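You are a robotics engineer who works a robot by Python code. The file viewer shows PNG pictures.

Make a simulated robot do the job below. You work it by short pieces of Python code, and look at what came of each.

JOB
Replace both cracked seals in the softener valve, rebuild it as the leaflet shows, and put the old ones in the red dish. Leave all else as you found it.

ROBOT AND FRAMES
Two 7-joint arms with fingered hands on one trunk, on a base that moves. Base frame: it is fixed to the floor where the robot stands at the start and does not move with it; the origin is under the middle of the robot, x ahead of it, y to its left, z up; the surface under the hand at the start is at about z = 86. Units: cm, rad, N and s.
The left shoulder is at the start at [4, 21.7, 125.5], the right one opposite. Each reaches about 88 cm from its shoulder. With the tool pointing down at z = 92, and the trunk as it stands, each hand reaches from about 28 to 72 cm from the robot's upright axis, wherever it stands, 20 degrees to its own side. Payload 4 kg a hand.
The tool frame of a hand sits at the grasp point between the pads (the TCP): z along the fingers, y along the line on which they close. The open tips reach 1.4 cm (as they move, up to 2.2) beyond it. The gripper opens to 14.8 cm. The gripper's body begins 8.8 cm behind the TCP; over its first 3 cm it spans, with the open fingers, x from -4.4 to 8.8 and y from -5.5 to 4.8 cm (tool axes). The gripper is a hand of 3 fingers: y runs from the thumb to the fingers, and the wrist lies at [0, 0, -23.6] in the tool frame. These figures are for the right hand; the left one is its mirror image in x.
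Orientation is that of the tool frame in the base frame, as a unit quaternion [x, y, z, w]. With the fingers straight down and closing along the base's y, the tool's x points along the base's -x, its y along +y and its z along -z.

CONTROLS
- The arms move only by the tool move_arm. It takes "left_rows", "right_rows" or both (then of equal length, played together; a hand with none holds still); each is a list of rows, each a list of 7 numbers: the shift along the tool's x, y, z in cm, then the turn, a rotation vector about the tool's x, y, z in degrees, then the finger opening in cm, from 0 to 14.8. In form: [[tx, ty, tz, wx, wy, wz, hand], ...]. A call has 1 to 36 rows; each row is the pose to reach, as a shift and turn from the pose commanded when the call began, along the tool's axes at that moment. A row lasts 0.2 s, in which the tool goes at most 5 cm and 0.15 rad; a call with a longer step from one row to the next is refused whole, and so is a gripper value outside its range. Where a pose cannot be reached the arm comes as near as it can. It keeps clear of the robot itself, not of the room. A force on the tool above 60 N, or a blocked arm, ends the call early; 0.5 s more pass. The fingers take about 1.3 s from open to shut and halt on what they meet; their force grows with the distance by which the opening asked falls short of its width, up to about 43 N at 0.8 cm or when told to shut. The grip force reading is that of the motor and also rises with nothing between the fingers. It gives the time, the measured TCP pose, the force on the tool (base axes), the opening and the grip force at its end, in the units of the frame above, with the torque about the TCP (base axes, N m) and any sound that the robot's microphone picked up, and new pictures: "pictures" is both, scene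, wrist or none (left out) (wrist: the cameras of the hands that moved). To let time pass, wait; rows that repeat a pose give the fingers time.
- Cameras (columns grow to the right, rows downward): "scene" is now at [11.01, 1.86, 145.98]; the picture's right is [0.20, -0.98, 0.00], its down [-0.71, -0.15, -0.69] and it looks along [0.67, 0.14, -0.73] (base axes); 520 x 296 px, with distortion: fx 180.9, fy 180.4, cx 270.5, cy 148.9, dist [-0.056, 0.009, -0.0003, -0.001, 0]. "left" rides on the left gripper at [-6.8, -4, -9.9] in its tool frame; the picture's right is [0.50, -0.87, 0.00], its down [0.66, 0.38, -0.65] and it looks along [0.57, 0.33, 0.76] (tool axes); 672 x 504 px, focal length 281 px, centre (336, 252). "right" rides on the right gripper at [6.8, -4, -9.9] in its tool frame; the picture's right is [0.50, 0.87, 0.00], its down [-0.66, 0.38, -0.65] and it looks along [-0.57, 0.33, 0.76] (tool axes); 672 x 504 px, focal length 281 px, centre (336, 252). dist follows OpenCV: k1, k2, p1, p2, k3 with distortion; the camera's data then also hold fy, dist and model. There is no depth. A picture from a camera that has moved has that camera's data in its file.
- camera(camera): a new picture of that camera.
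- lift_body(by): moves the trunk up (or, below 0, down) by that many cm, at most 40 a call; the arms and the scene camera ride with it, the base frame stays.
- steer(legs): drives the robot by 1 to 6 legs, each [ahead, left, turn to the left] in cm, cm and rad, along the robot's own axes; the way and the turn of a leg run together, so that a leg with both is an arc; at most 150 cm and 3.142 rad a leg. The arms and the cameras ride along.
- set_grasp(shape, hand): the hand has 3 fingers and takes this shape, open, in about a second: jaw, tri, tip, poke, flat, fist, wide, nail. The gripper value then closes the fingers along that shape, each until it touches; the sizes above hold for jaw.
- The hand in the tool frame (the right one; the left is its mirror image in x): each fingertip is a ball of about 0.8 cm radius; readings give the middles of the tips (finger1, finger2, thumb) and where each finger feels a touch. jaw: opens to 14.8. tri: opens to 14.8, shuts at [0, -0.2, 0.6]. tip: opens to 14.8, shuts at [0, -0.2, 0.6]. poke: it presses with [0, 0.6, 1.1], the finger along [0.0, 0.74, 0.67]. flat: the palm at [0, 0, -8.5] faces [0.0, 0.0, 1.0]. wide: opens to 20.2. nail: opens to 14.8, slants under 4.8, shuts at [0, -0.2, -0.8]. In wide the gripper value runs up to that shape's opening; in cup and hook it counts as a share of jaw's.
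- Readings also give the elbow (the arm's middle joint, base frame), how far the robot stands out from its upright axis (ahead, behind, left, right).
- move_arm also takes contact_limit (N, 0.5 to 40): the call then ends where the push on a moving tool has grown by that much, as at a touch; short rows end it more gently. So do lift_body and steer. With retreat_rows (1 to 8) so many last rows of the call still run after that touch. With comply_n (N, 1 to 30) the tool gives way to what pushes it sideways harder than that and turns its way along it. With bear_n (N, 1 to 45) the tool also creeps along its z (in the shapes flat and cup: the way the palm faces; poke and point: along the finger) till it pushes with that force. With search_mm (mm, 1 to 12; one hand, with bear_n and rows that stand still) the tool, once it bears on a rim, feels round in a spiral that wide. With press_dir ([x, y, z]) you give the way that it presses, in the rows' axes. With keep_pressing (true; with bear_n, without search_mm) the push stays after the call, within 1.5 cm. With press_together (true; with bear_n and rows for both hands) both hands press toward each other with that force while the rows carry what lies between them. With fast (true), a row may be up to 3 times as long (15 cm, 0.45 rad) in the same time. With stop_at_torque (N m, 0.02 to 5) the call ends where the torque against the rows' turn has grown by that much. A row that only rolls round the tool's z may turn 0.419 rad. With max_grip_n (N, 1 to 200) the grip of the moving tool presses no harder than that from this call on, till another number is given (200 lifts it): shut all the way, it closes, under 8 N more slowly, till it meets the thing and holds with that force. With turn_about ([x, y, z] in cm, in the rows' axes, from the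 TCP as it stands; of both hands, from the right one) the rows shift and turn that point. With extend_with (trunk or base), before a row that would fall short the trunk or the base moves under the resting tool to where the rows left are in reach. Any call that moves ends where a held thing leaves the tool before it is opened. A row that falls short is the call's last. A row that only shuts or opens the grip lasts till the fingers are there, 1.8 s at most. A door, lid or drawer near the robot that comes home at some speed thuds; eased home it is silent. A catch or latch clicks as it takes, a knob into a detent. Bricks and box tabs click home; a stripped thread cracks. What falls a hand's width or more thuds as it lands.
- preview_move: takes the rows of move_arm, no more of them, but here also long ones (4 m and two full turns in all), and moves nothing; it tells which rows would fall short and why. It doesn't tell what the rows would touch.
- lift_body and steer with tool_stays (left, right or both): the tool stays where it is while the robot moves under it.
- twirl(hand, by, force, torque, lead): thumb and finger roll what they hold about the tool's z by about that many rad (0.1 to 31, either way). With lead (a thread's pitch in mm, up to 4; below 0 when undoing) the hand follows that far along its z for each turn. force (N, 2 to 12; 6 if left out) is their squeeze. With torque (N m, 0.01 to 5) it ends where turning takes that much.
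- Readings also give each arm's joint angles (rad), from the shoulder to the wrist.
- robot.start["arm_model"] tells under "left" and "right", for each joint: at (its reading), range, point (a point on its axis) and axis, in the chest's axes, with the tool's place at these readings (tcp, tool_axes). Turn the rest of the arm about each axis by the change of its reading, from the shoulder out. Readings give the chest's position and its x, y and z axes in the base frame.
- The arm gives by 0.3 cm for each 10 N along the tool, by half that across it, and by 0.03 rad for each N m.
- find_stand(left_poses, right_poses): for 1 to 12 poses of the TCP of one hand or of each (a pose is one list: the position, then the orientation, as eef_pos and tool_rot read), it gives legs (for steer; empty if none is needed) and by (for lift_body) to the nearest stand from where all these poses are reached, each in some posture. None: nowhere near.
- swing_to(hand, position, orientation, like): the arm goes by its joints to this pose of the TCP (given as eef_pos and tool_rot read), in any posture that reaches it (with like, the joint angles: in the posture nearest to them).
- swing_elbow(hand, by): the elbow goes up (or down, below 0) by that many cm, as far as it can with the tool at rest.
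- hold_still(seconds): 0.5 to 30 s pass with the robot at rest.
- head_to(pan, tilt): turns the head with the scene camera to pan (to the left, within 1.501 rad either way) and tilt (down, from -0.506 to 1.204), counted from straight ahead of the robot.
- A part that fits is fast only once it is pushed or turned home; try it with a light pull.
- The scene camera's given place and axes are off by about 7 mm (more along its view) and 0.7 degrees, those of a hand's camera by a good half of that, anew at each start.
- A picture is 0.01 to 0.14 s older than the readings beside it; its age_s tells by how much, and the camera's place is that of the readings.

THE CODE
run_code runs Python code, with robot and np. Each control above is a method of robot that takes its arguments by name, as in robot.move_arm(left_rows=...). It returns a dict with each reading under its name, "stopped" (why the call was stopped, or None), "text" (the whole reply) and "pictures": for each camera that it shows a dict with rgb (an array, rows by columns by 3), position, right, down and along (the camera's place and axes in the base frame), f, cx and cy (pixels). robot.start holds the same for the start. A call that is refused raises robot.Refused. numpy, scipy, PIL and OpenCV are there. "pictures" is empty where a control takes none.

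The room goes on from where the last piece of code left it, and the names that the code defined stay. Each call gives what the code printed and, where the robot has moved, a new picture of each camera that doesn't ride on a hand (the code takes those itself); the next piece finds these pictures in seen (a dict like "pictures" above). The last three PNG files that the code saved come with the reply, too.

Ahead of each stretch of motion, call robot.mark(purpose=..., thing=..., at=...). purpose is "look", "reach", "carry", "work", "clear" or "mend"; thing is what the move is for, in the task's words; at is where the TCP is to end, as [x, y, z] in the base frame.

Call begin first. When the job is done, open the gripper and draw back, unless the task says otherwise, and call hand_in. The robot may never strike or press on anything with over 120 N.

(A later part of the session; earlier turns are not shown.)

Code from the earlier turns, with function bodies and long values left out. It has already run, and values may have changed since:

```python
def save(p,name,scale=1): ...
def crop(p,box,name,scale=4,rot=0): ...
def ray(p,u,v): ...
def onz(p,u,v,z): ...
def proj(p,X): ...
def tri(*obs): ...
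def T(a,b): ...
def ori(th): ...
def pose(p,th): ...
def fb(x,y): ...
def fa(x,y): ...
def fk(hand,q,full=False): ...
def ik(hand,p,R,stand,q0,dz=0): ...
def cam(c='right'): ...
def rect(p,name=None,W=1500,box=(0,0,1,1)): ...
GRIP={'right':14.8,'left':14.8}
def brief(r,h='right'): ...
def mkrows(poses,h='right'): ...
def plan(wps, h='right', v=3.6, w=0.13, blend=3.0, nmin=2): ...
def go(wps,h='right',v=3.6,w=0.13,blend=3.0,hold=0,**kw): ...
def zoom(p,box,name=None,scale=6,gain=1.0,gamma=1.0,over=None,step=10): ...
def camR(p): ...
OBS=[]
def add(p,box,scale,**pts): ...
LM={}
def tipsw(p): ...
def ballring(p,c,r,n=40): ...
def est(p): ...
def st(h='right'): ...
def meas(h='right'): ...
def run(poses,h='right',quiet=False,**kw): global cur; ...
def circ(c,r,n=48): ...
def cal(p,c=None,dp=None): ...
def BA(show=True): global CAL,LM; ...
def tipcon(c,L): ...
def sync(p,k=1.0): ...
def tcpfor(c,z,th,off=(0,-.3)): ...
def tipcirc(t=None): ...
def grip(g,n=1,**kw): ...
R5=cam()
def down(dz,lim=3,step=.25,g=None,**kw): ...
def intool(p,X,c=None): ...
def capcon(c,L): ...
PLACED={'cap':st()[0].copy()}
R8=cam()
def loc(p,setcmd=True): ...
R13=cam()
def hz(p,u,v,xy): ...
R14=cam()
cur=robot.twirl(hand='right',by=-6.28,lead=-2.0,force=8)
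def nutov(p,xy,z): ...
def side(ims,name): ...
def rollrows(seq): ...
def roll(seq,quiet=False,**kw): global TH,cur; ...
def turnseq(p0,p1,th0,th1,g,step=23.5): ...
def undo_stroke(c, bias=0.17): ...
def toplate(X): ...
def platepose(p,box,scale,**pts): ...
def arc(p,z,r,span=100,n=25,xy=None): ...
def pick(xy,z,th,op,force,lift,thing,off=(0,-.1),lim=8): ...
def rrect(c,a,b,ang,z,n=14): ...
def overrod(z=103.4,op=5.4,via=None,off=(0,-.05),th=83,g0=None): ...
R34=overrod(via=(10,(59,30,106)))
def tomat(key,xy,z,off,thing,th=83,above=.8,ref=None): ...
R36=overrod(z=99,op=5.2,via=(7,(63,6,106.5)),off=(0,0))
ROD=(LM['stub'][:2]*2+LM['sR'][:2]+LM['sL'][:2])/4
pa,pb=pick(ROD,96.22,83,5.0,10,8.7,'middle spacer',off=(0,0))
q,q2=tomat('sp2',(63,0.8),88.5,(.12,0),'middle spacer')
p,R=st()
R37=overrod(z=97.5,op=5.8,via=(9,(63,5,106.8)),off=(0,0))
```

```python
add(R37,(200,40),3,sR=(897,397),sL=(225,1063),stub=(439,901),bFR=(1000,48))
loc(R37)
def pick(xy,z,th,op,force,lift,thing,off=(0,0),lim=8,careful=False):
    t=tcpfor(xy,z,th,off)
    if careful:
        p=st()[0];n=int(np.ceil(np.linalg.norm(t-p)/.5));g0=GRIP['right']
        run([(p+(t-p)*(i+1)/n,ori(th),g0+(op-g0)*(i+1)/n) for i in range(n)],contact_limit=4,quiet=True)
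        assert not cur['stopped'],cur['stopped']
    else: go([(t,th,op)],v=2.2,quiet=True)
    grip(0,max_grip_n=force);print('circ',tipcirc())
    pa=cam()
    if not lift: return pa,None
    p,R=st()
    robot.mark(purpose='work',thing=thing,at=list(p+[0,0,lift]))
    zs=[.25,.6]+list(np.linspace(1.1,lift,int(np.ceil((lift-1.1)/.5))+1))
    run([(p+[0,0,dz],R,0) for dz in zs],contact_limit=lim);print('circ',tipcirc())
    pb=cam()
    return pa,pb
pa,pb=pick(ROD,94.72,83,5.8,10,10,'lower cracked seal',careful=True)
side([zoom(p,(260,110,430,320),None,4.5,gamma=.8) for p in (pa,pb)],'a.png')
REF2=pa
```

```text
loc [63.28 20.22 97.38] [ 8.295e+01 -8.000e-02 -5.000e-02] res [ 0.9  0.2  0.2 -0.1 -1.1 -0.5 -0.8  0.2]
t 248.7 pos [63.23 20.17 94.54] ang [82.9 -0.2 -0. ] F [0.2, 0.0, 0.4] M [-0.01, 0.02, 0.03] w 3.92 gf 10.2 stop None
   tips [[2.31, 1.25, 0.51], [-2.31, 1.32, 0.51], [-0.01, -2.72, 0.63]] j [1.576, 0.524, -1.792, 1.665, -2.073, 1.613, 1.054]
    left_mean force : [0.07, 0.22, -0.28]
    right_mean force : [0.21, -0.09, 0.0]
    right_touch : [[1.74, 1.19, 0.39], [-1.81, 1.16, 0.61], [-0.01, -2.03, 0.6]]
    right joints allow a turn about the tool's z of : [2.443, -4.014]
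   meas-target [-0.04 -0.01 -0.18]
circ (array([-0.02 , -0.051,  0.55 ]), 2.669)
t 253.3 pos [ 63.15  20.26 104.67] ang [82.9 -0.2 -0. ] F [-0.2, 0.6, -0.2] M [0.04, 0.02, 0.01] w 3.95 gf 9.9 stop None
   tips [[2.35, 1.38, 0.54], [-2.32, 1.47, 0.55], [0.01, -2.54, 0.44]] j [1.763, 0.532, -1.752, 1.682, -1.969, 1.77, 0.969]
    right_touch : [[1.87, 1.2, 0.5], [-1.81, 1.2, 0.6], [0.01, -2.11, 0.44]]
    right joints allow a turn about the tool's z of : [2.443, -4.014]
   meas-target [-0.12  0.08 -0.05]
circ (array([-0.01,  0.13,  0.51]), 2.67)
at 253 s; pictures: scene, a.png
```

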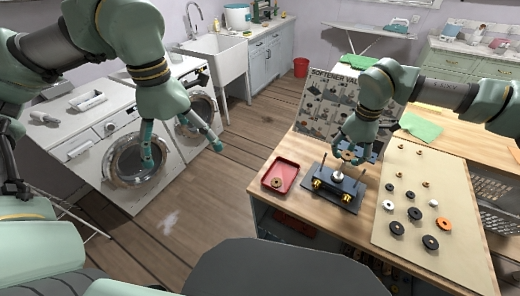

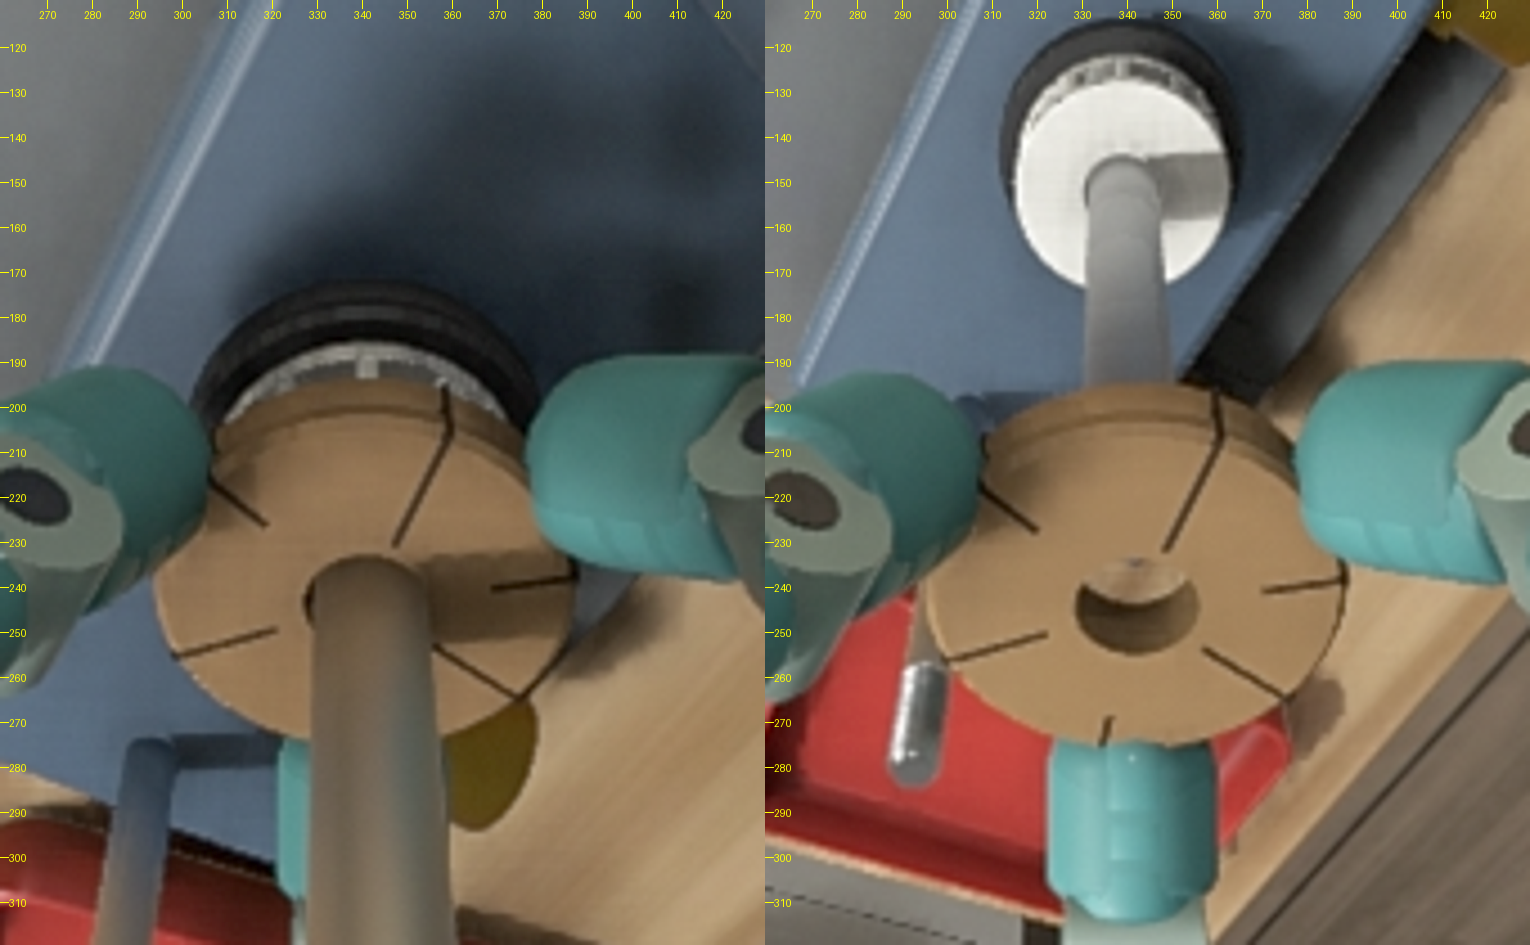

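```python
sync(pb,.6)
t=tcpfor((60.0,40),88.42,83,(0,.13))
robot.mark(purpose='carry',thing='lower cracked seal',at=list(t))
go([((61,31,105.7),83,0),(t+[0,0,9],83,0),(t,83,0)],blend=5,v=3.6)
R38=cam();sync(R38,.7)
zoom(R38,(140,60,540,400),'b.png',2.5,step=20)
assert not cur['stopped'] and abs(cur['right_ft_force'][2])<3
p,R=st()
robot.mark(purpose='clear',thing='lower cracked seal',at=list(p+[0,0,5]))
grip(4.8,quiet=True);print(cur.get('heard'))
t=tcpfor(LM['nA'],91.5,83,(0,0))
robot.mark(purpose='reach',thing='first new seal',at=list(tcpfor(LM['nA'],88.68,83,(0,0))))
go([(p+[0,0,8],83,4.8),((54,30,104.5),83,5.4),((54,8,104),83,5.8),(t+[0,0,4],83,5.8),(t,83,5.8)],blend=6,v=4,hold=1)
R39=cam();print(sync(R39))
zoom(R39,(240,110,440,310),'a.png',5,gamma=.7,over=[proj(cal(R39),LM['nA']),proj(cal(R39),circ(np.r_[LM['nA'][:2],88.5],2.15))])
```

```text
t 255.9 pos [60.16 40.1  88.43] ang [82.9 -0.1 -0.1] F [0.7, -0.3, 0.5] M [0.04, 0.0, 0.01] w 3.97 gf 9.6 stop None
   tips [[2.27, 1.36, 0.62], [-2.32, 1.47, 0.55], [0.01, -2.54, 0.44]] j [1.433, -0.035, -1.796, 1.107, -2.063, 1.562, 1.093]
    right_touch : [[1.79, 1.17, 0.57], [-1.82, 1.22, 0.65], [-0.01, -2.14, 0.54]]
    right joints allow a turn about the tool's z of : [2.269, -4.014]
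   meas-target [0.03 0.12 0.01]
None
t 261.6 pos [55.43 -1.94 91.72] ang [82.9 -0.2 -0. ] F [0.1, -1.2, 0.2] M [0.01, 0.01, 0.05] w 5.6 gf 0.0 stop None
   tips [[3.22, 1.98, 0.63], [-3.17, 1.89, 0.53], [0.02, -3.75, 0.68]] j [1.553, 1.162, -1.902, 2.142, -2.22, 1.525, 0.955]
    right joints allow a turn about the tool's z of : [2.094, -4.189]
   meas-target [-0.08 -0.06  0.22]
[55.50553719 -1.98629416 91.67179575]
at 262 s; pictures: scene, b.png, a.png
```

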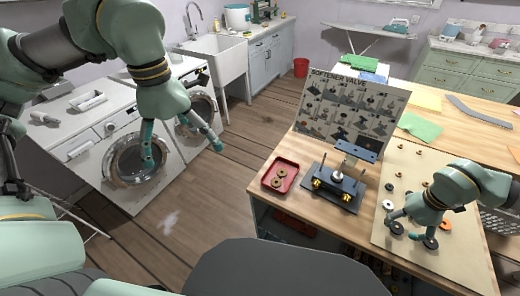

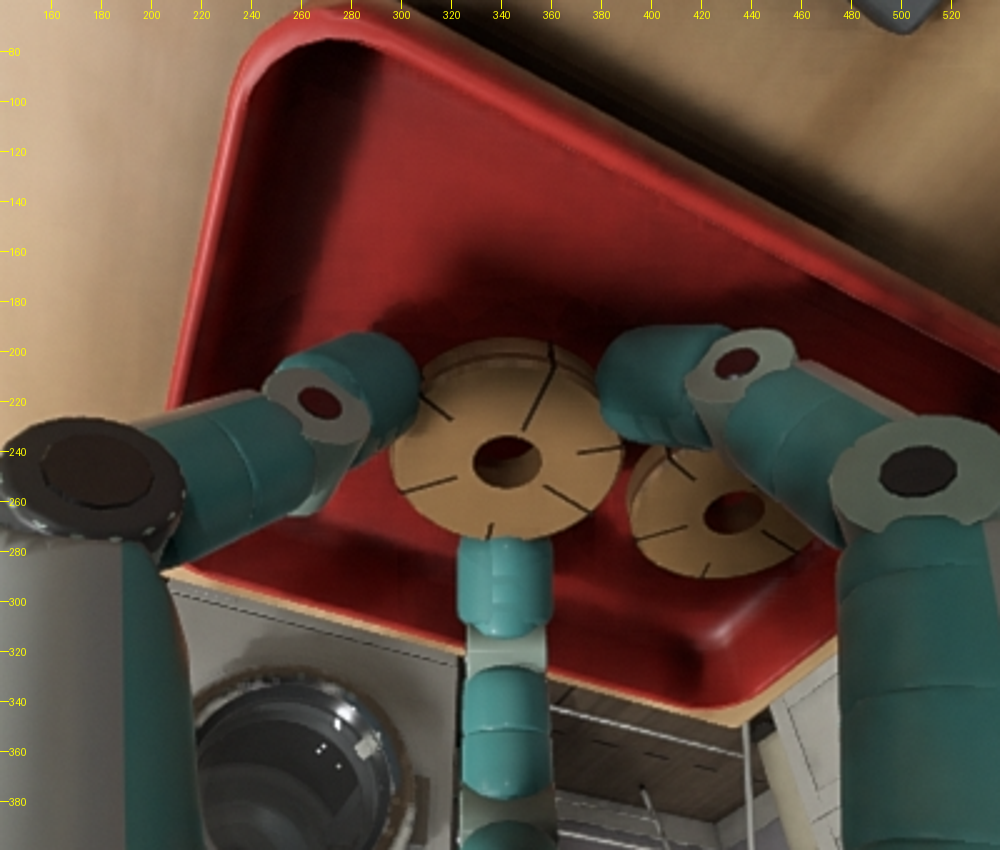

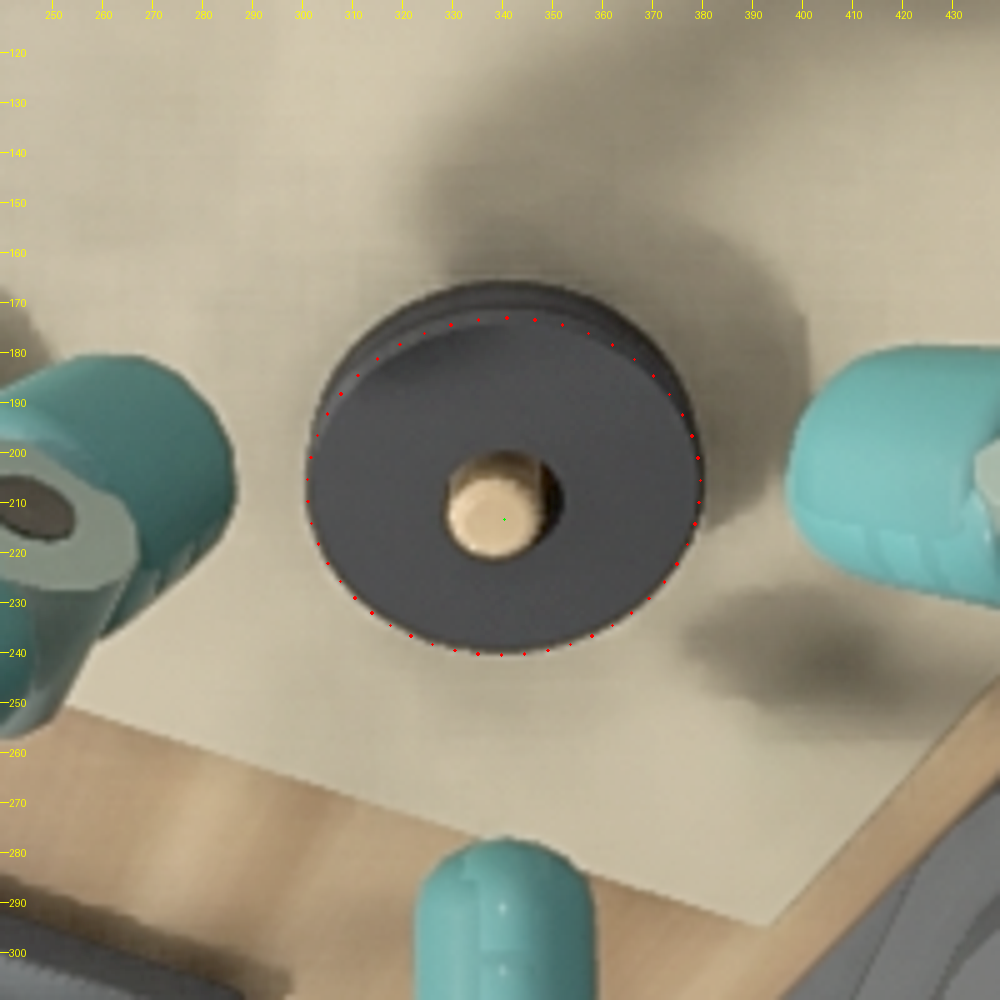

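```python
pa,pb=pick(LM['nA'][:2],88.66,83,5.6,10,1.8,'first new seal')
side([zoom(p,(260,150,430,320),None,4.5,gamma=.7) for p in (pa,pb)],'b.png')
def inhand():
    a=tipcirc()[0][:2];tt=cur.get('right_touch')
    if tt and all(x is not None for x in tt): a=(a+tipcirc(tt)[0][:2])/2
    return a
def torod(z,thing,zend,xy=None,th=83,via=None,off=None):
    xy=ROD if xy is None else xy
    p,R=st();off=inhand() if off is None else off;t=tcpfor(xy,z,th,off)
    robot.mark(purpose='carry',thing=thing,at=list(np.r_[t[:2],zend]))
    via=np.array([p[0]*.4+t[0]*.6,6,106.3]) if via is None else via
    go([(p+[0,0,5],None,0),(via,th,0),(np.r_[t[:2],106.3],th,0),(t,th,0)],blend=5,v=3.8,hold=1)
    q=cam();sync(q);print('inhand',off,inhand());return q
assert not cur['stopped']
q=torod(103.9,'first new seal',94.72)
def valveview(q,name='a.png'):
    zoom(q,(220,30,520,330),name,4,step=20,gamma=.8,over=[proj(cal(q),np.array([LM[k] for k in('sR','sL','stub','bFR','bFL')]))])
valveview(q)
```

```text
t 263.6 pos [55.32 -1.99 88.58] ang [82.9 -0.2 -0. ] F [0.7, 0.1, 0.1] M [-0.02, 0.02, 0.02] w 3.69 gf 7.2 stop None
   tips [[2.48, 1.4, 0.62], [-2.29, 1.25, 0.64], [-0.03, -2.61, 0.56]] j [1.524, 1.133, -1.963, 2.107, -2.238, 1.431, 1.007]
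    left_mean force : [-0.04, -0.1, -0.14]
    right_mean force : [0.07, 0.02, 0.34]
    right_touch : [[2.04, 1.21, 0.56], [-1.69, 1.06, 0.59], [-0.02, -2.09, 0.58]]
    right joints allow a turn about the tool's z of : [2.094, -4.189]
   meas-target [-0.19 -0.11 -0.08]
circ (array([0.134, 0.078, 0.607]), 2.693)
t 265.1 pos [55.33 -1.8  90.39] ang [82.9 -0.2 -0. ] F [-0.6, 0.4, 0.2] M [0.0, 0.05, -0.02] w 3.76 gf 6.6 stop None
   tips [[2.48, 1.4, 0.62], [-2.29, 1.25, 0.64], [-0.03, -2.61, 0.56]] j [1.564, 1.147, -1.95, 2.131, -2.218, 1.478, 0.986]
    right_touch : [[2.06, 1.27, 0.63], [-1.67, 1.09, 0.65], [0.0, -2.08, 0.64]]
    right joints allow a turn about the tool's z of : [2.094, -4.189]
   meas-target [-0.18  0.08 -0.07]
circ (array([0.134, 0.078, 0.607]), 2.693)
t 268.6 pos [ 63.32  20.3  103.76] ang [82.9 -0.2 -0. ] F [-0.3, 0.1, -0.1] M [-0.01, -0.01, -0.05] w 3.84 gf 7.3 stop None
   tips [[2.43, 1.43, 0.5], [-2.28, 1.37, 0.48], [-0.03, -2.61, 0.56]] j [1.751, 0.529, -1.759, 1.679, -1.974, 1.754, 0.977]
    right_touch : [[1.9, 1.23, 0.4], [-1.79, 1.02, 0.42], [-0.04, -2.04, 0.56]]
    right joints allow a turn about the tool's z of : [2.443, -4.014]
   meas-target [-0.05 -0.06 -0.14]
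inhand [0.191 0.077] [0.1035 0.082 ]
at 269 s; pictures: scene, b.png, a.png
```

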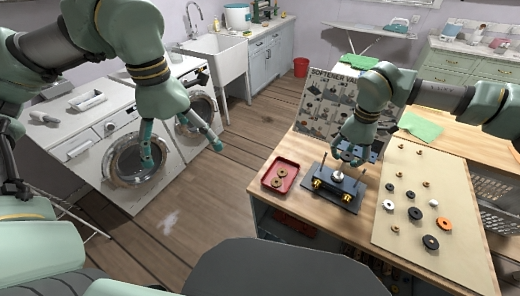

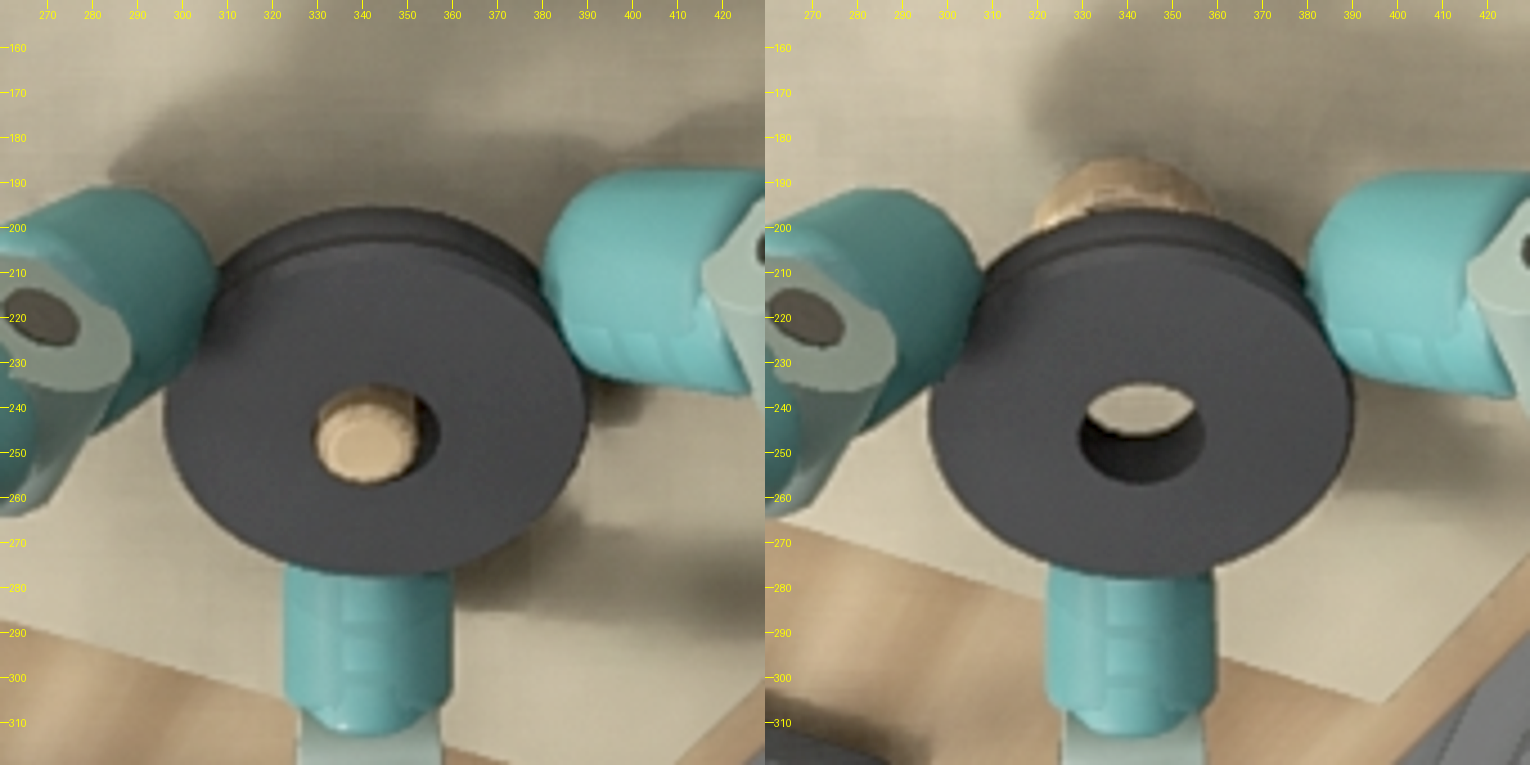

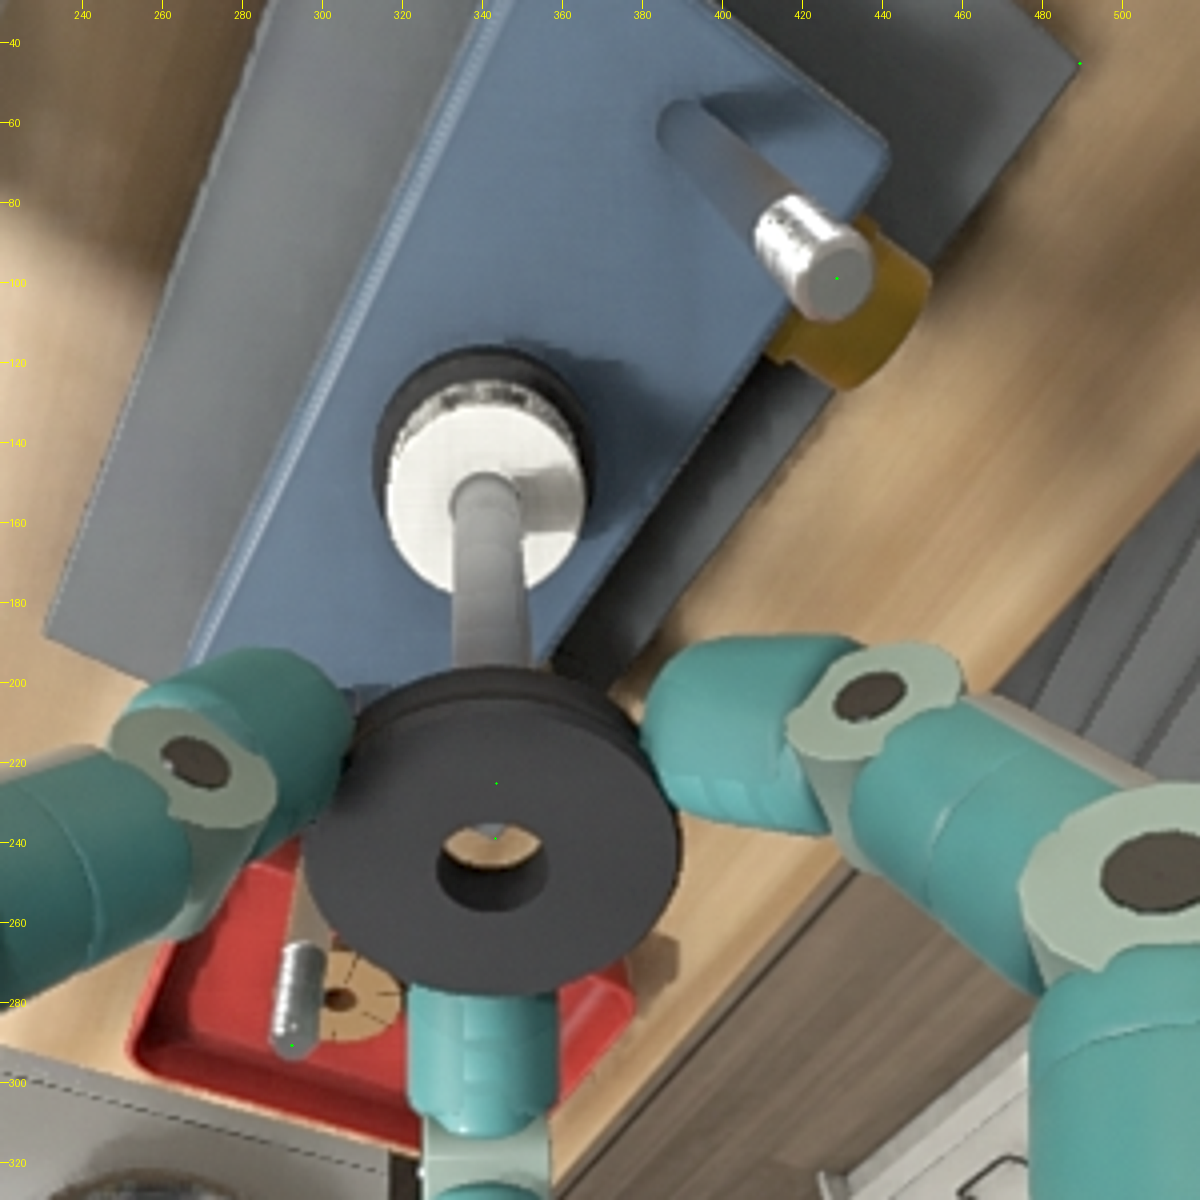

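```python
def holeintool(p,u,v,zt):
    q=cal(p);tc,Rt=q['T'];o,d=ray(q,u,v);o=Rt.inv().apply(o-tc);d=Rt.inv().apply(d);return (o+d*(zt-o[2])/d[2]).round(3)
def depthfromwidth(p,u,v,wpx,dia):
    q=cal(p);tc,Rt=q['T'];o,d=ray(q,u,v);X=o+d*(q['f']*dia/wpx)/(d@q['along']);return Rt.inv().apply(X-tc).round(3)
add(q,(220,30),4,sR=(833,283),sL=(293,1045),bFR=(1080,65),bFL=(491,839))
loc(q)
print([holeintool(q,342.5,246.3,z) for z in(0,.1,.2)],depthfromwidth(q,342.5,246.3,(682-303)/4,4.4))
print('ref on rod',[holeintool(REF2,260+(1137-765)/4.5-.5,110+603/4.5-.5,z) for z in(0,.1,.2)])
```

```text
loc [ 63.38  20.23 103.76] [ 8.302e+01 -8.000e-02 -1.000e-02] res [ 0.2 -0.2 -0.5  0.2 -0.5  0.1  1.  -0.1]
[array([-0.119,  0.141,  0.   ]), array([-0.19 ,  0.185,  0.1  ]), array([-0.261,  0.23 ,  0.2  ])] [-0.103  0.131 -0.023]
ref on rod [array([0.018, 0.042, 0.   ]), array([-0.052,  0.085,  0.1  ]), array([-0.121,  0.129,  0.2  ])]
at 269 s; pictures: none, as the robot has not moved
```

```python
def thread(xy,off,zend,th=83,lim=4,zslow=100.8,**kw):
    p,R=st();t=tcpfor(xy,p[2],th,off);print('shift',(t-p).round(2))
    zs=[p[2]-.15,p[2]-.4]
    while zs[-1]>zend+.02:
        z=zs[-1];zs.append(max(zend,z-(.35 if z>zslow else (.5 if z>zend+1.3 else .25))))
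    ps=[(np.r_[t[:2],z],ori(th),GRIP['right']) for z in zs]
    return run(ps,contact_limit=lim,**kw)
thread(ROD,(.06,.09),94.0)
q=cam();print(est(q)[0],tipcirc());zoom(q,(240,120,440,400),'a.png',4,gamma=.7)
```

```text
shift [-0.02 -0.    0.  ]
t 270.7 pos [ 63.3   20.34 102.01] ang [82.9 -0.1 -0.1] F [-0.2, 0.9, 1.6] M [0.02, 0.02, 0.01] w 3.88 gf 8.6 stop stopped in row 8 (right hand): the force on the tool changed by as much as was asked; the commanded pose now lies on the row's line, as far along as the tool got
   tips [[2.35, 1.49, 0.51], [-2.31, 1.36, 0.52], [-0.02, -2.63, 0.54]] j [1.717, 0.529, -1.765, 1.677, -1.991, 1.728, 0.991]
    right_touch : [[1.88, 1.17, 0.58], [-1.73, 1.09, 0.67], [0.0, -2.05, 0.49]]
    right joints allow a turn about the tool's z of : [2.443, -4.014]
    stopped in row 8 (right hand) : the force on the tool changed by as much as was asked; the commanded pose now lies on the row's line, as far along as the tool got
   meas-target [-0.07  0.11  8.01]
[ 63.45440015  20.29113868 101.96002301] (array([0.058, 0.067, 0.523]), 2.698)
at 271 s; pictures: scene, a.png
```

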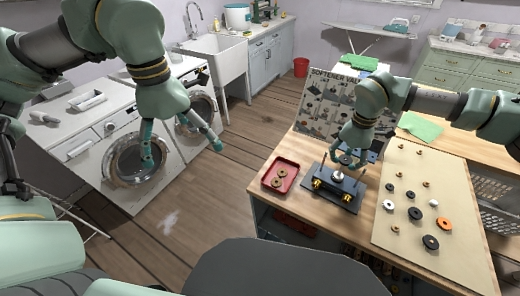

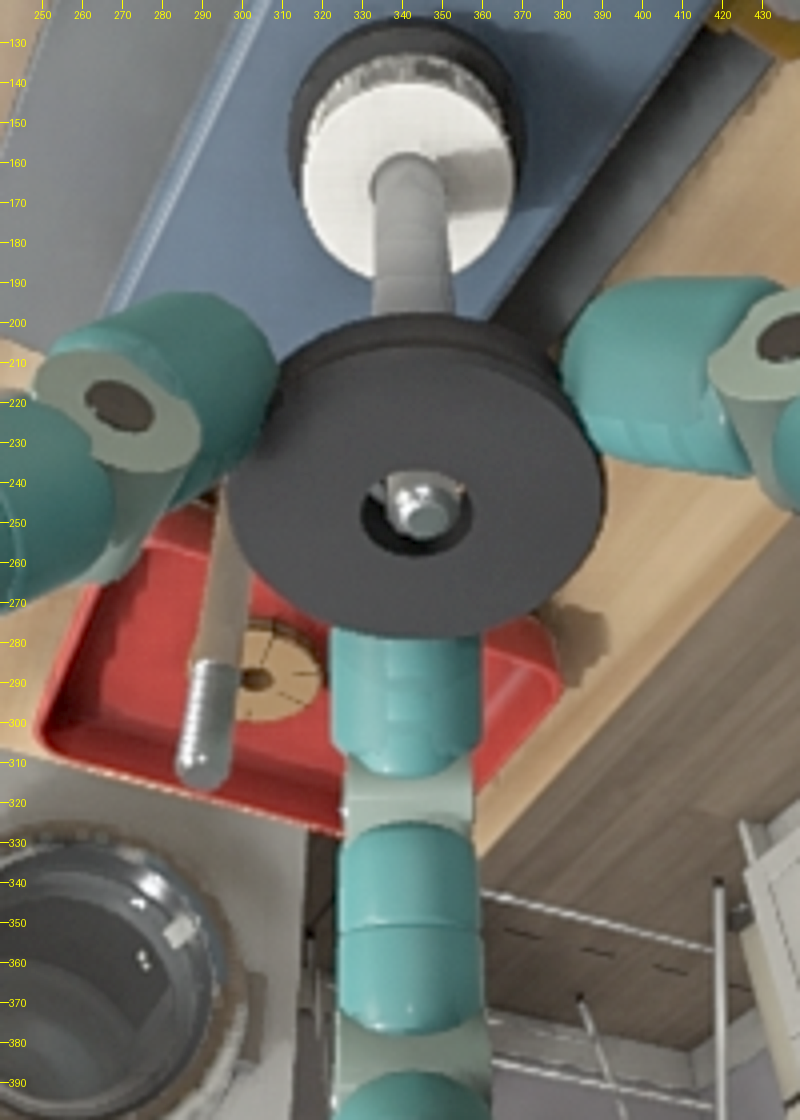

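```python
print('shoulder',hz(R34,200+495/3.5-.5,40+620/3.5-.5,ROD),hz(R36,200+457/3.2-.5,40+793/3.2-.5,ROD),hz(R37,200+436/3-.5,40+822/3-.5,ROD))
p,R=st();d=R.apply([.14,.06,0]);print(p,d)
xy=p[:2]+d[:2]
ps=[(np.r_[xy,p[2]+.05],R,0),(np.r_[xy,p[2]-.1],R,0)]
z=p[2]-.1
while z>94.02:
    z=max(94.0,z-(.25 if (z>100.9 or z<95.3) else .5));ps.append((np.r_[xy,z],R,0))
run(ps,contact_limit=4.5)
q=cam();print(est(q)[0],tipcirc());zoom(q,(240,120,440,400),'a.png',4,gamma=.7)
```

```text
shoulder [ 63.28  20.19 101.46] [ 63.24  20.17 101.39] [ 63.24  20.17 101.35]
[ 63.3   20.34 102.01] [-0.07661448 -0.1316443   0.        ]
t 276.1 pos [63.38 20.31 94.32] ang [82.9 -0.1 -0.1] F [-0.2, 0.3, 1.4] M [0.0, -0.01, -0.02] w 3.77 gf 10.5 stop stopped in row 23 (right hand): the force on the tool changed by as much as was asked; the commanded pose now lies on the row's line, as far along as the tool got
   tips [[2.43, 1.46, 0.58], [-2.2, 1.41, 0.58], [0.06, -2.51, 0.56]] j [1.571, 0.52, -1.792, 1.656, -2.075, 1.611, 1.051]
    right_touch : [[1.93, 1.21, 0.55], [-1.8, 1.19, 0.66], [0.04, -1.89, 0.61]]
    right joints allow a turn about the tool's z of : [2.443, -4.014]
    stopped in row 23 (right hand) : the force on the tool changed by as much as was asked; the commanded pose now lies on the row's line, as far along as the tool got
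   meas-target [0.16 0.1  0.32]
[63.31877733 20.22252672 94.27077707] (array([0.129, 0.141, 0.573]), 2.652)
at 276 s; pictures: scene, a.png
```

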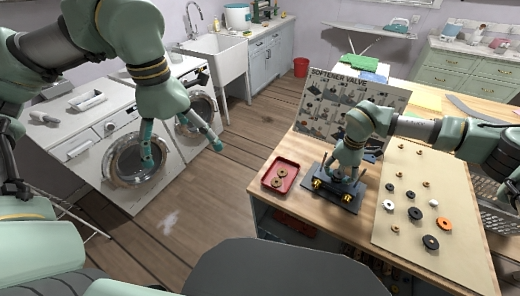

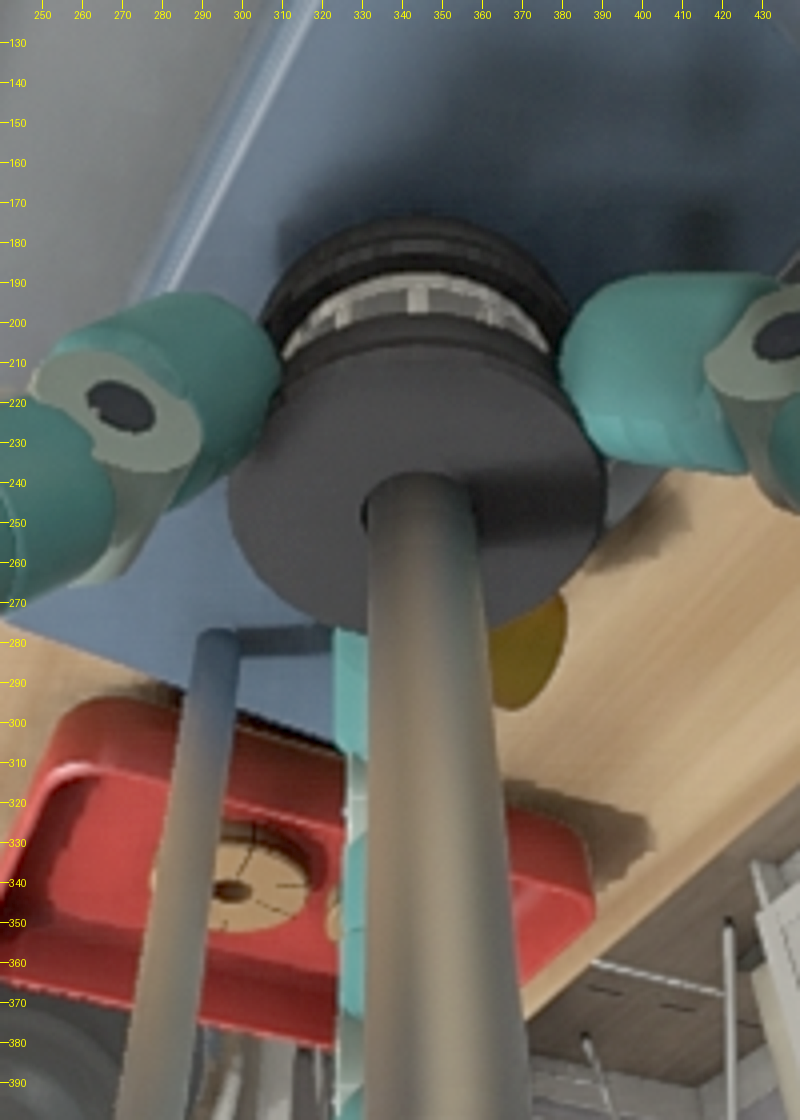

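```python
def leave_to(xy,z,op,thing_old,thing,zgrasp,rel=5.6,th=83,**kw):
    p,R=st()
    robot.mark(purpose='clear',thing=thing_old,at=list(np.r_[p[:2],105.5]))
    grip(rel,quiet=True);q0=cam()
    t=np.r_[xy[:2],z]
    robot.mark(purpose='reach',thing=thing,at=list(np.r_[xy[:2],zgrasp]))
    go([(np.r_[p[:2],107.5],None,rel),((t[0]*.5+p[0]*.5,min(6,t[1]+6),106.5),th,op),(t+[0,0,5],th,op),(t,th,op)],blend=3.5,v=3.8,hold=1,**kw)
    q=cam();sync(q);return q0,q
sync(q,.6)
SP2=(PLACED['sp2']+ori(83).apply([.12,0,0]))[:2]
q0,q=leave_to(SP2,91.3,5.2,'first new seal','middle spacer',88.45)
side([zoom(q0,(260,130,430,320),None,4.5,gamma=.7),zoom(q,(260,130,430,320),None,4.5,gamma=.8,over=[proj(cal(q),circ(np.r_[SP2,88.3],1.8)),proj(cal(q),circ(np.r_[SP2,86.8],1.8))])],'a.png')
```

```text
t 281.1 pos [62.79  0.85 91.45] ang [82.9 -0.2 -0. ] F [-0.5, 0.3, 0.1] M [0.01, -0.02, 0.0] w 5.08 gf 0.0 stop None
   tips [[2.88, 1.67, 0.52], [-2.85, 1.67, 0.63], [0.07, -3.46, 0.62]] j [1.545, 0.998, -1.859, 1.85, -2.119, 1.515, 0.819]
    right joints allow a turn about the tool's z of : [2.618, -3.84]
   meas-target [-0.11 -0.05  0.15]
at 281 s; pictures: scene, a.png
```

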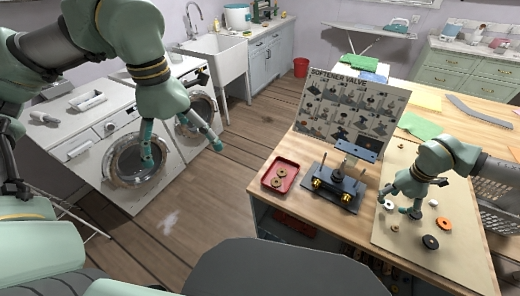

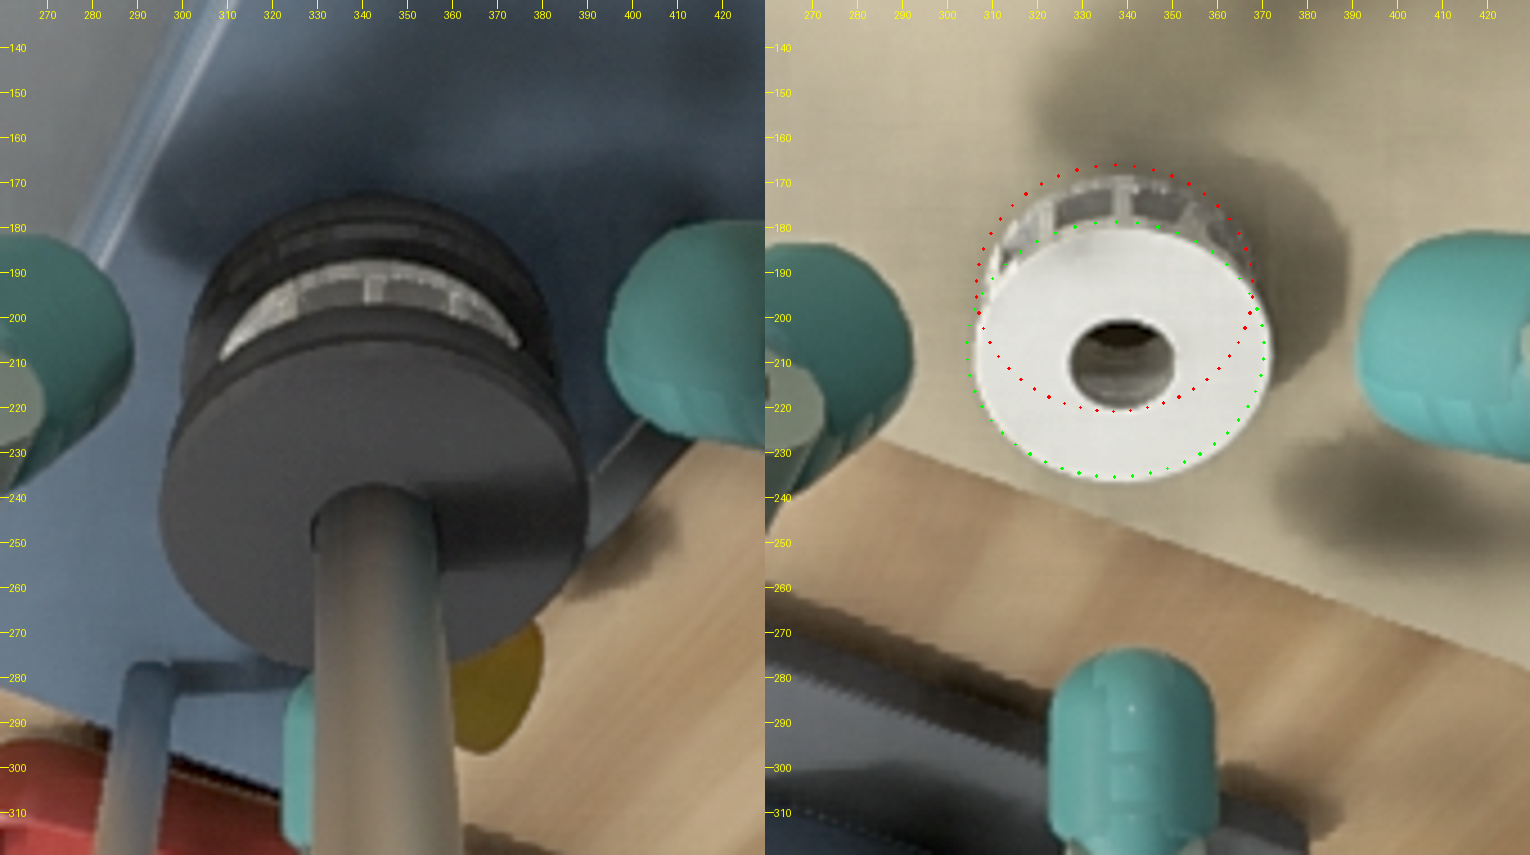

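```python
xy=onz(cal(q),260+(1122-765)/4.5-.5,130+365/4.5-.5,88.35)[:2];print(xy,SP2)
pa,_=pick((xy+SP2)/2,88.47,83,5.0,14,0,'middle spacer')
q=torod(104.4,'middle spacer',96.2)
valveview(q)
```

```text
[62.80814319  0.91333595] [62.89946768  0.89614251]
t 283.5 pos [62.72  0.82 88.49] ang [82.9 -0.2 -0. ] F [0.0, -1.0, 0.3] M [0.01, -0.01, 0.02] w 3.11 gf 14.1 stop None
   tips [[2.08, 1.19, 0.64], [-2.02, 1.1, 0.48], [0.08, -2.26, 0.54]] j [1.497, 0.974, -1.888, 1.815, -2.126, 1.436, 0.853]
    left_mean force : [0.24, 0.18, -0.07]
    right_mean force : [0.16, -0.02, 0.09]
    right_touch : [[1.57, 0.92, 0.63], [-1.51, 1.06, 0.49], [-0.09, -1.66, 0.55]]
    right joints allow a turn about the tool's z of : [2.269, -4.014]
   meas-target [-0.13 -0.08  0.02]
circ (array([0.054, 0.06 , 0.553]), 2.32)
t 286.9 pos [ 63.42  20.17 104.29] ang [82.9 -0.2 -0. ] F [-0.4, 0.6, -0.1] M [-0.01, -0.03, -0.02] w 3.12 gf 13.5 stop None
   tips [[2.08, 1.19, 0.64], [-2.0, 1.26, 0.45], [0.08, -2.26, 0.54]] j [1.756, 0.534, -1.756, 1.681, -1.972, 1.763, 0.97]
    right_touch : [[1.44, 0.91, 0.68], [-1.44, 1.01, 0.51], [0.02, -1.74, 0.58]]
    right joints allow a turn about the tool's z of : [2.443, -4.014]
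   meas-target [ 0.06 -0.02 -0.11]
inhand [0.022 0.086] [-0.007   0.0365]
at 287 s; pictures: scene, a.png
```

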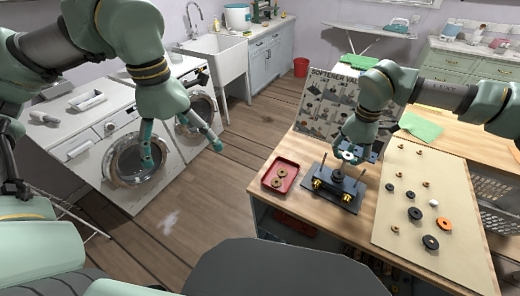

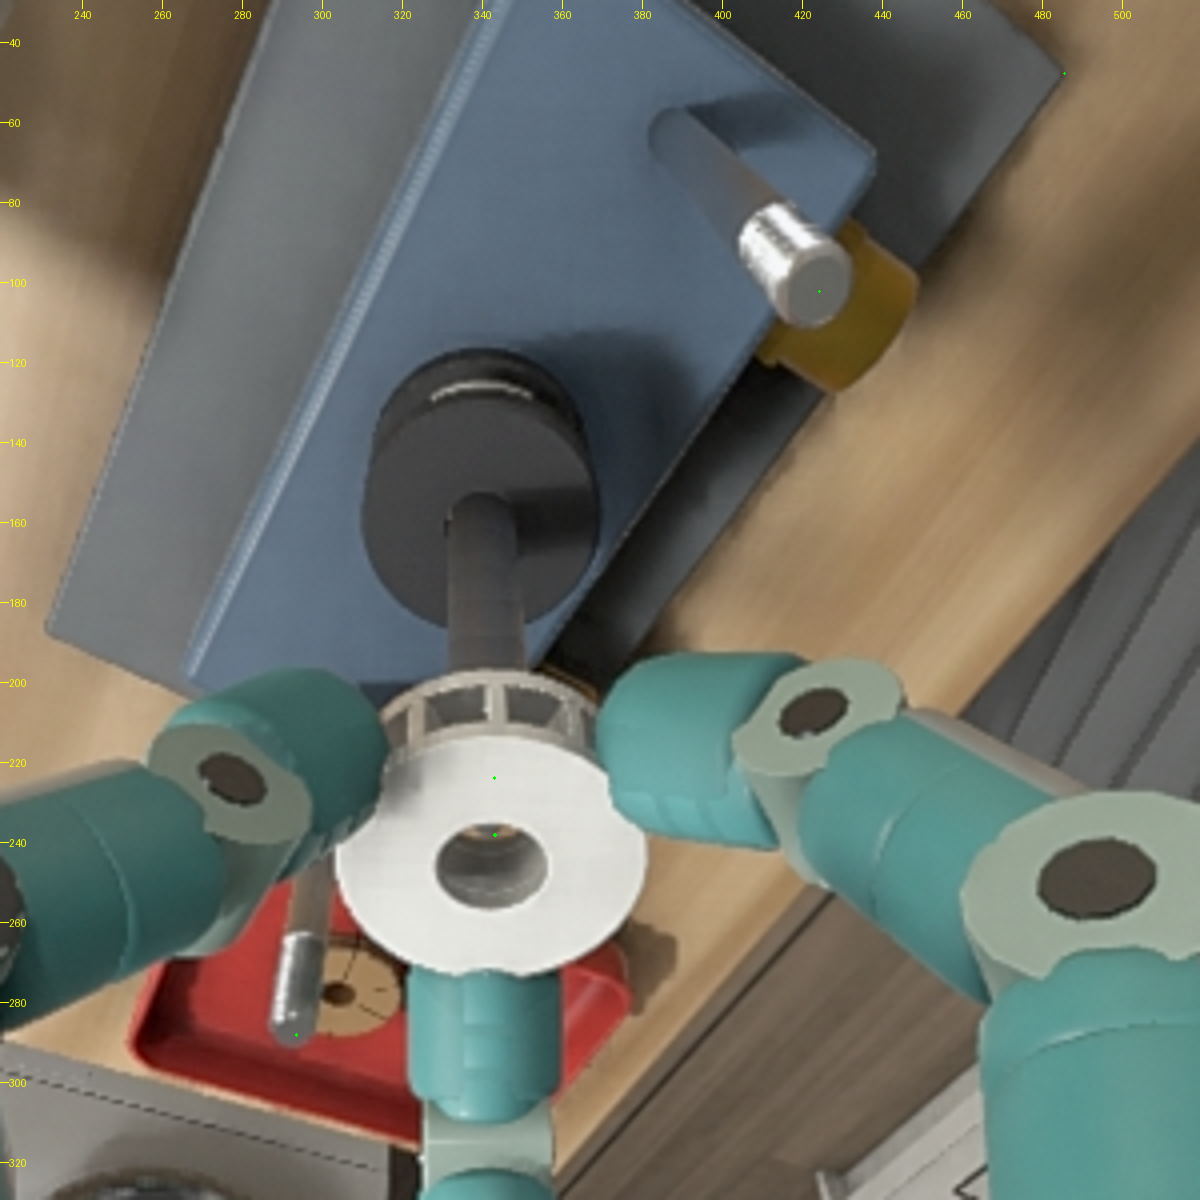

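```python
add(q,(220,30),4,sR=(817,287),sL=(293,1033),bFR=(1064,74))
loc(q)
print([holeintool(q,220+491/4-.5,30+866/4-.5,z) for z in(-.2,-.1,0,.1)])
thread(ROD+[-.02,-.05],(.02,.06),95.6,lim=6.5,zslow=101.8)
q=cam();print(est(q)[0],tipcirc());zoom(q,(240,120,440,400),'a.png',4,gamma=.7)
```

```text
loc [ 63.42  20.09 104.19] [ 8.292e+01 -3.000e-02 -9.000e-02] res [-0.   0.2  0.3 -0.  -0.2 -0.4]
[array([ 0.032,  0.033, -0.2  ]), array([-0.039,  0.077, -0.1  ]), array([-0.11 ,  0.122,  0.   ]), array([-0.18 ,  0.166,  0.1  ])]
shift [-0.11  0.05  0.  ]
t 289.1 pos [ 63.26  20.32 102.73] ang [82.9 -0.1 -0.1] F [-0.2, -0.6, 3.6] M [0.0, -0.01, -0.01] w 3.15 gf 13.9 stop stopped in row 8 (right hand): the force on the tool changed by as much as was asked; the commanded pose now lies on the row's line, as far along as the tool got
   tips [[1.92, 1.22, 0.49], [-2.01, 1.19, 0.59], [-0.02, -2.17, 0.53]] j [1.726, 0.529, -1.759, 1.681, -1.988, 1.74, 0.988]
    right_touch : [[1.46, 1.01, 0.51], [-1.53, 0.99, 0.57], [0.03, -1.51, 0.51]]
    right joints allow a turn about the tool's z of : [2.443, -4.014]
    stopped in row 8 (right hand) : the force on the tool changed by as much as was asked; the commanded pose now lies on the row's line, as far along as the tool got
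   meas-target [-0.05  0.18  7.13]
[ 63.29023933  20.3107589  102.61796837] (array([-0.036,  0.09 ,  0.537]), 2.26)
at 289 s; pictures: scene, a.png
```

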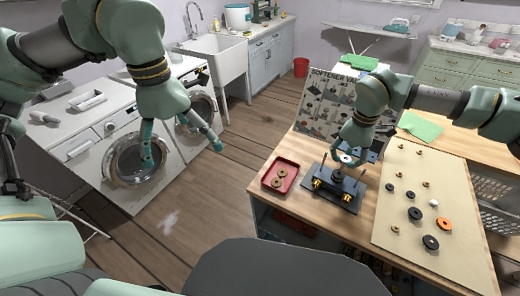

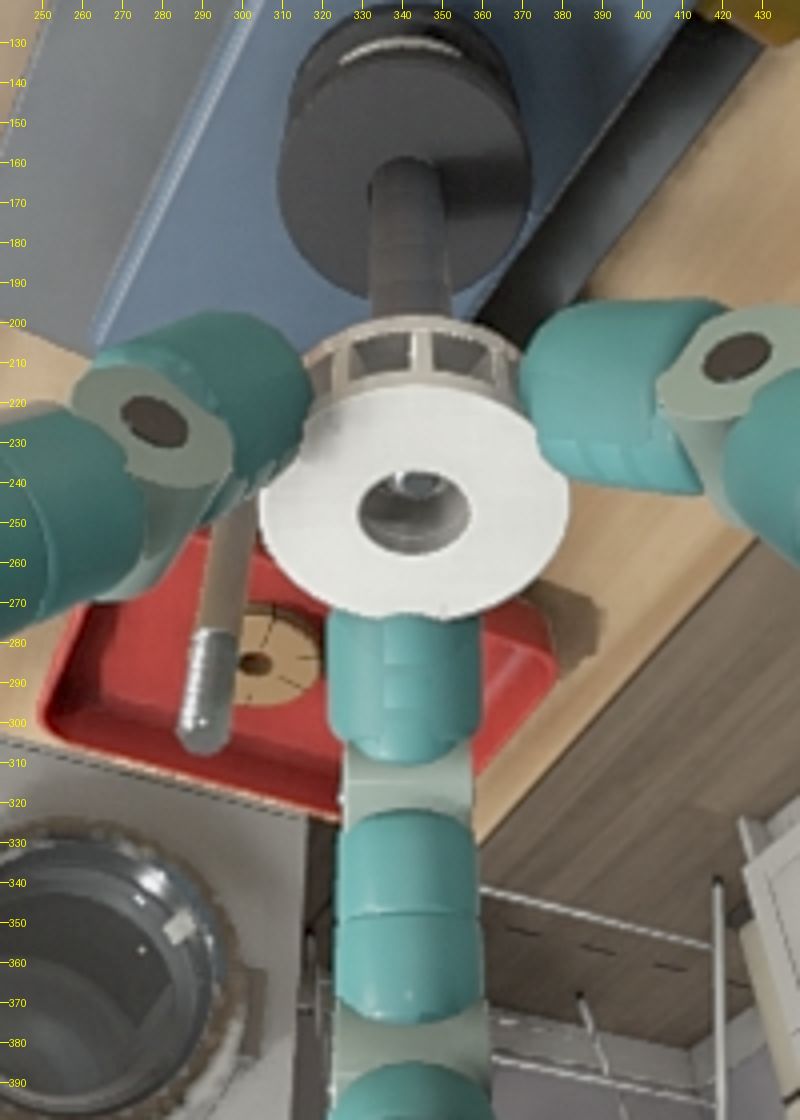

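```python
def slide(d,zend,lim=6,zslow=None,up=.08):
    p,R=st();xy=p[:2]+np.array(d[:2]);g=GRIP['right'];zslow=p[2]-.9 if zslow is None else zslow
    ps=[(np.r_[xy,p[2]+up],R,g),(np.r_[xy,p[2]+up-.15],R,g)];z=p[2]+up-.15
    while z>zend+.02:
        z=max(zend,z-(.25 if (z>zslow or z<zend+1.3) else .5));ps.append((np.r_[xy,z],R,g))
    return run(ps,contact_limit=lim)
slide((0,-.125),95.4,up=.15)
q=cam();print(est(q)[0],tipcirc());zoom(q,(240,120,440,400),'a.png',4,gamma=.7)
```

```text
t 290.7 pos [ 63.15  20.21 102.77] ang [82.9 -0.1 -0.1] F [0.3, -0.9, 2.5] M [0.02, -0.02, -0.01] w 3.15 gf 14.2 stop stopped in row 5 (right hand): the force on the tool changed by as much as was asked; the commanded pose now lies on the row's line, as far along as the tool got
   tips [[1.92, 1.22, 0.49], [-2.01, 1.19, 0.59], [-0.02, -2.17, 0.53]] j [1.726, 0.532, -1.759, 1.686, -1.99, 1.74, 0.99]
    right_touch : [[1.47, 0.97, 0.48], [-1.49, 1.0, 0.51], [0.04, -1.66, 0.51]]
    right joints allow a turn about the tool's z of : [2.443, -4.014]
    stopped in row 5 (right hand) : the force on the tool changed by as much as was asked; the commanded pose now lies on the row's line, as far along as the tool got
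   meas-target [-0.11  0.02  7.37]
[ 63.30666323  20.28571985 102.70371277] (array([-0.036,  0.09 ,  0.537]), 2.26)
at 291 s; pictures: scene, a.png
```

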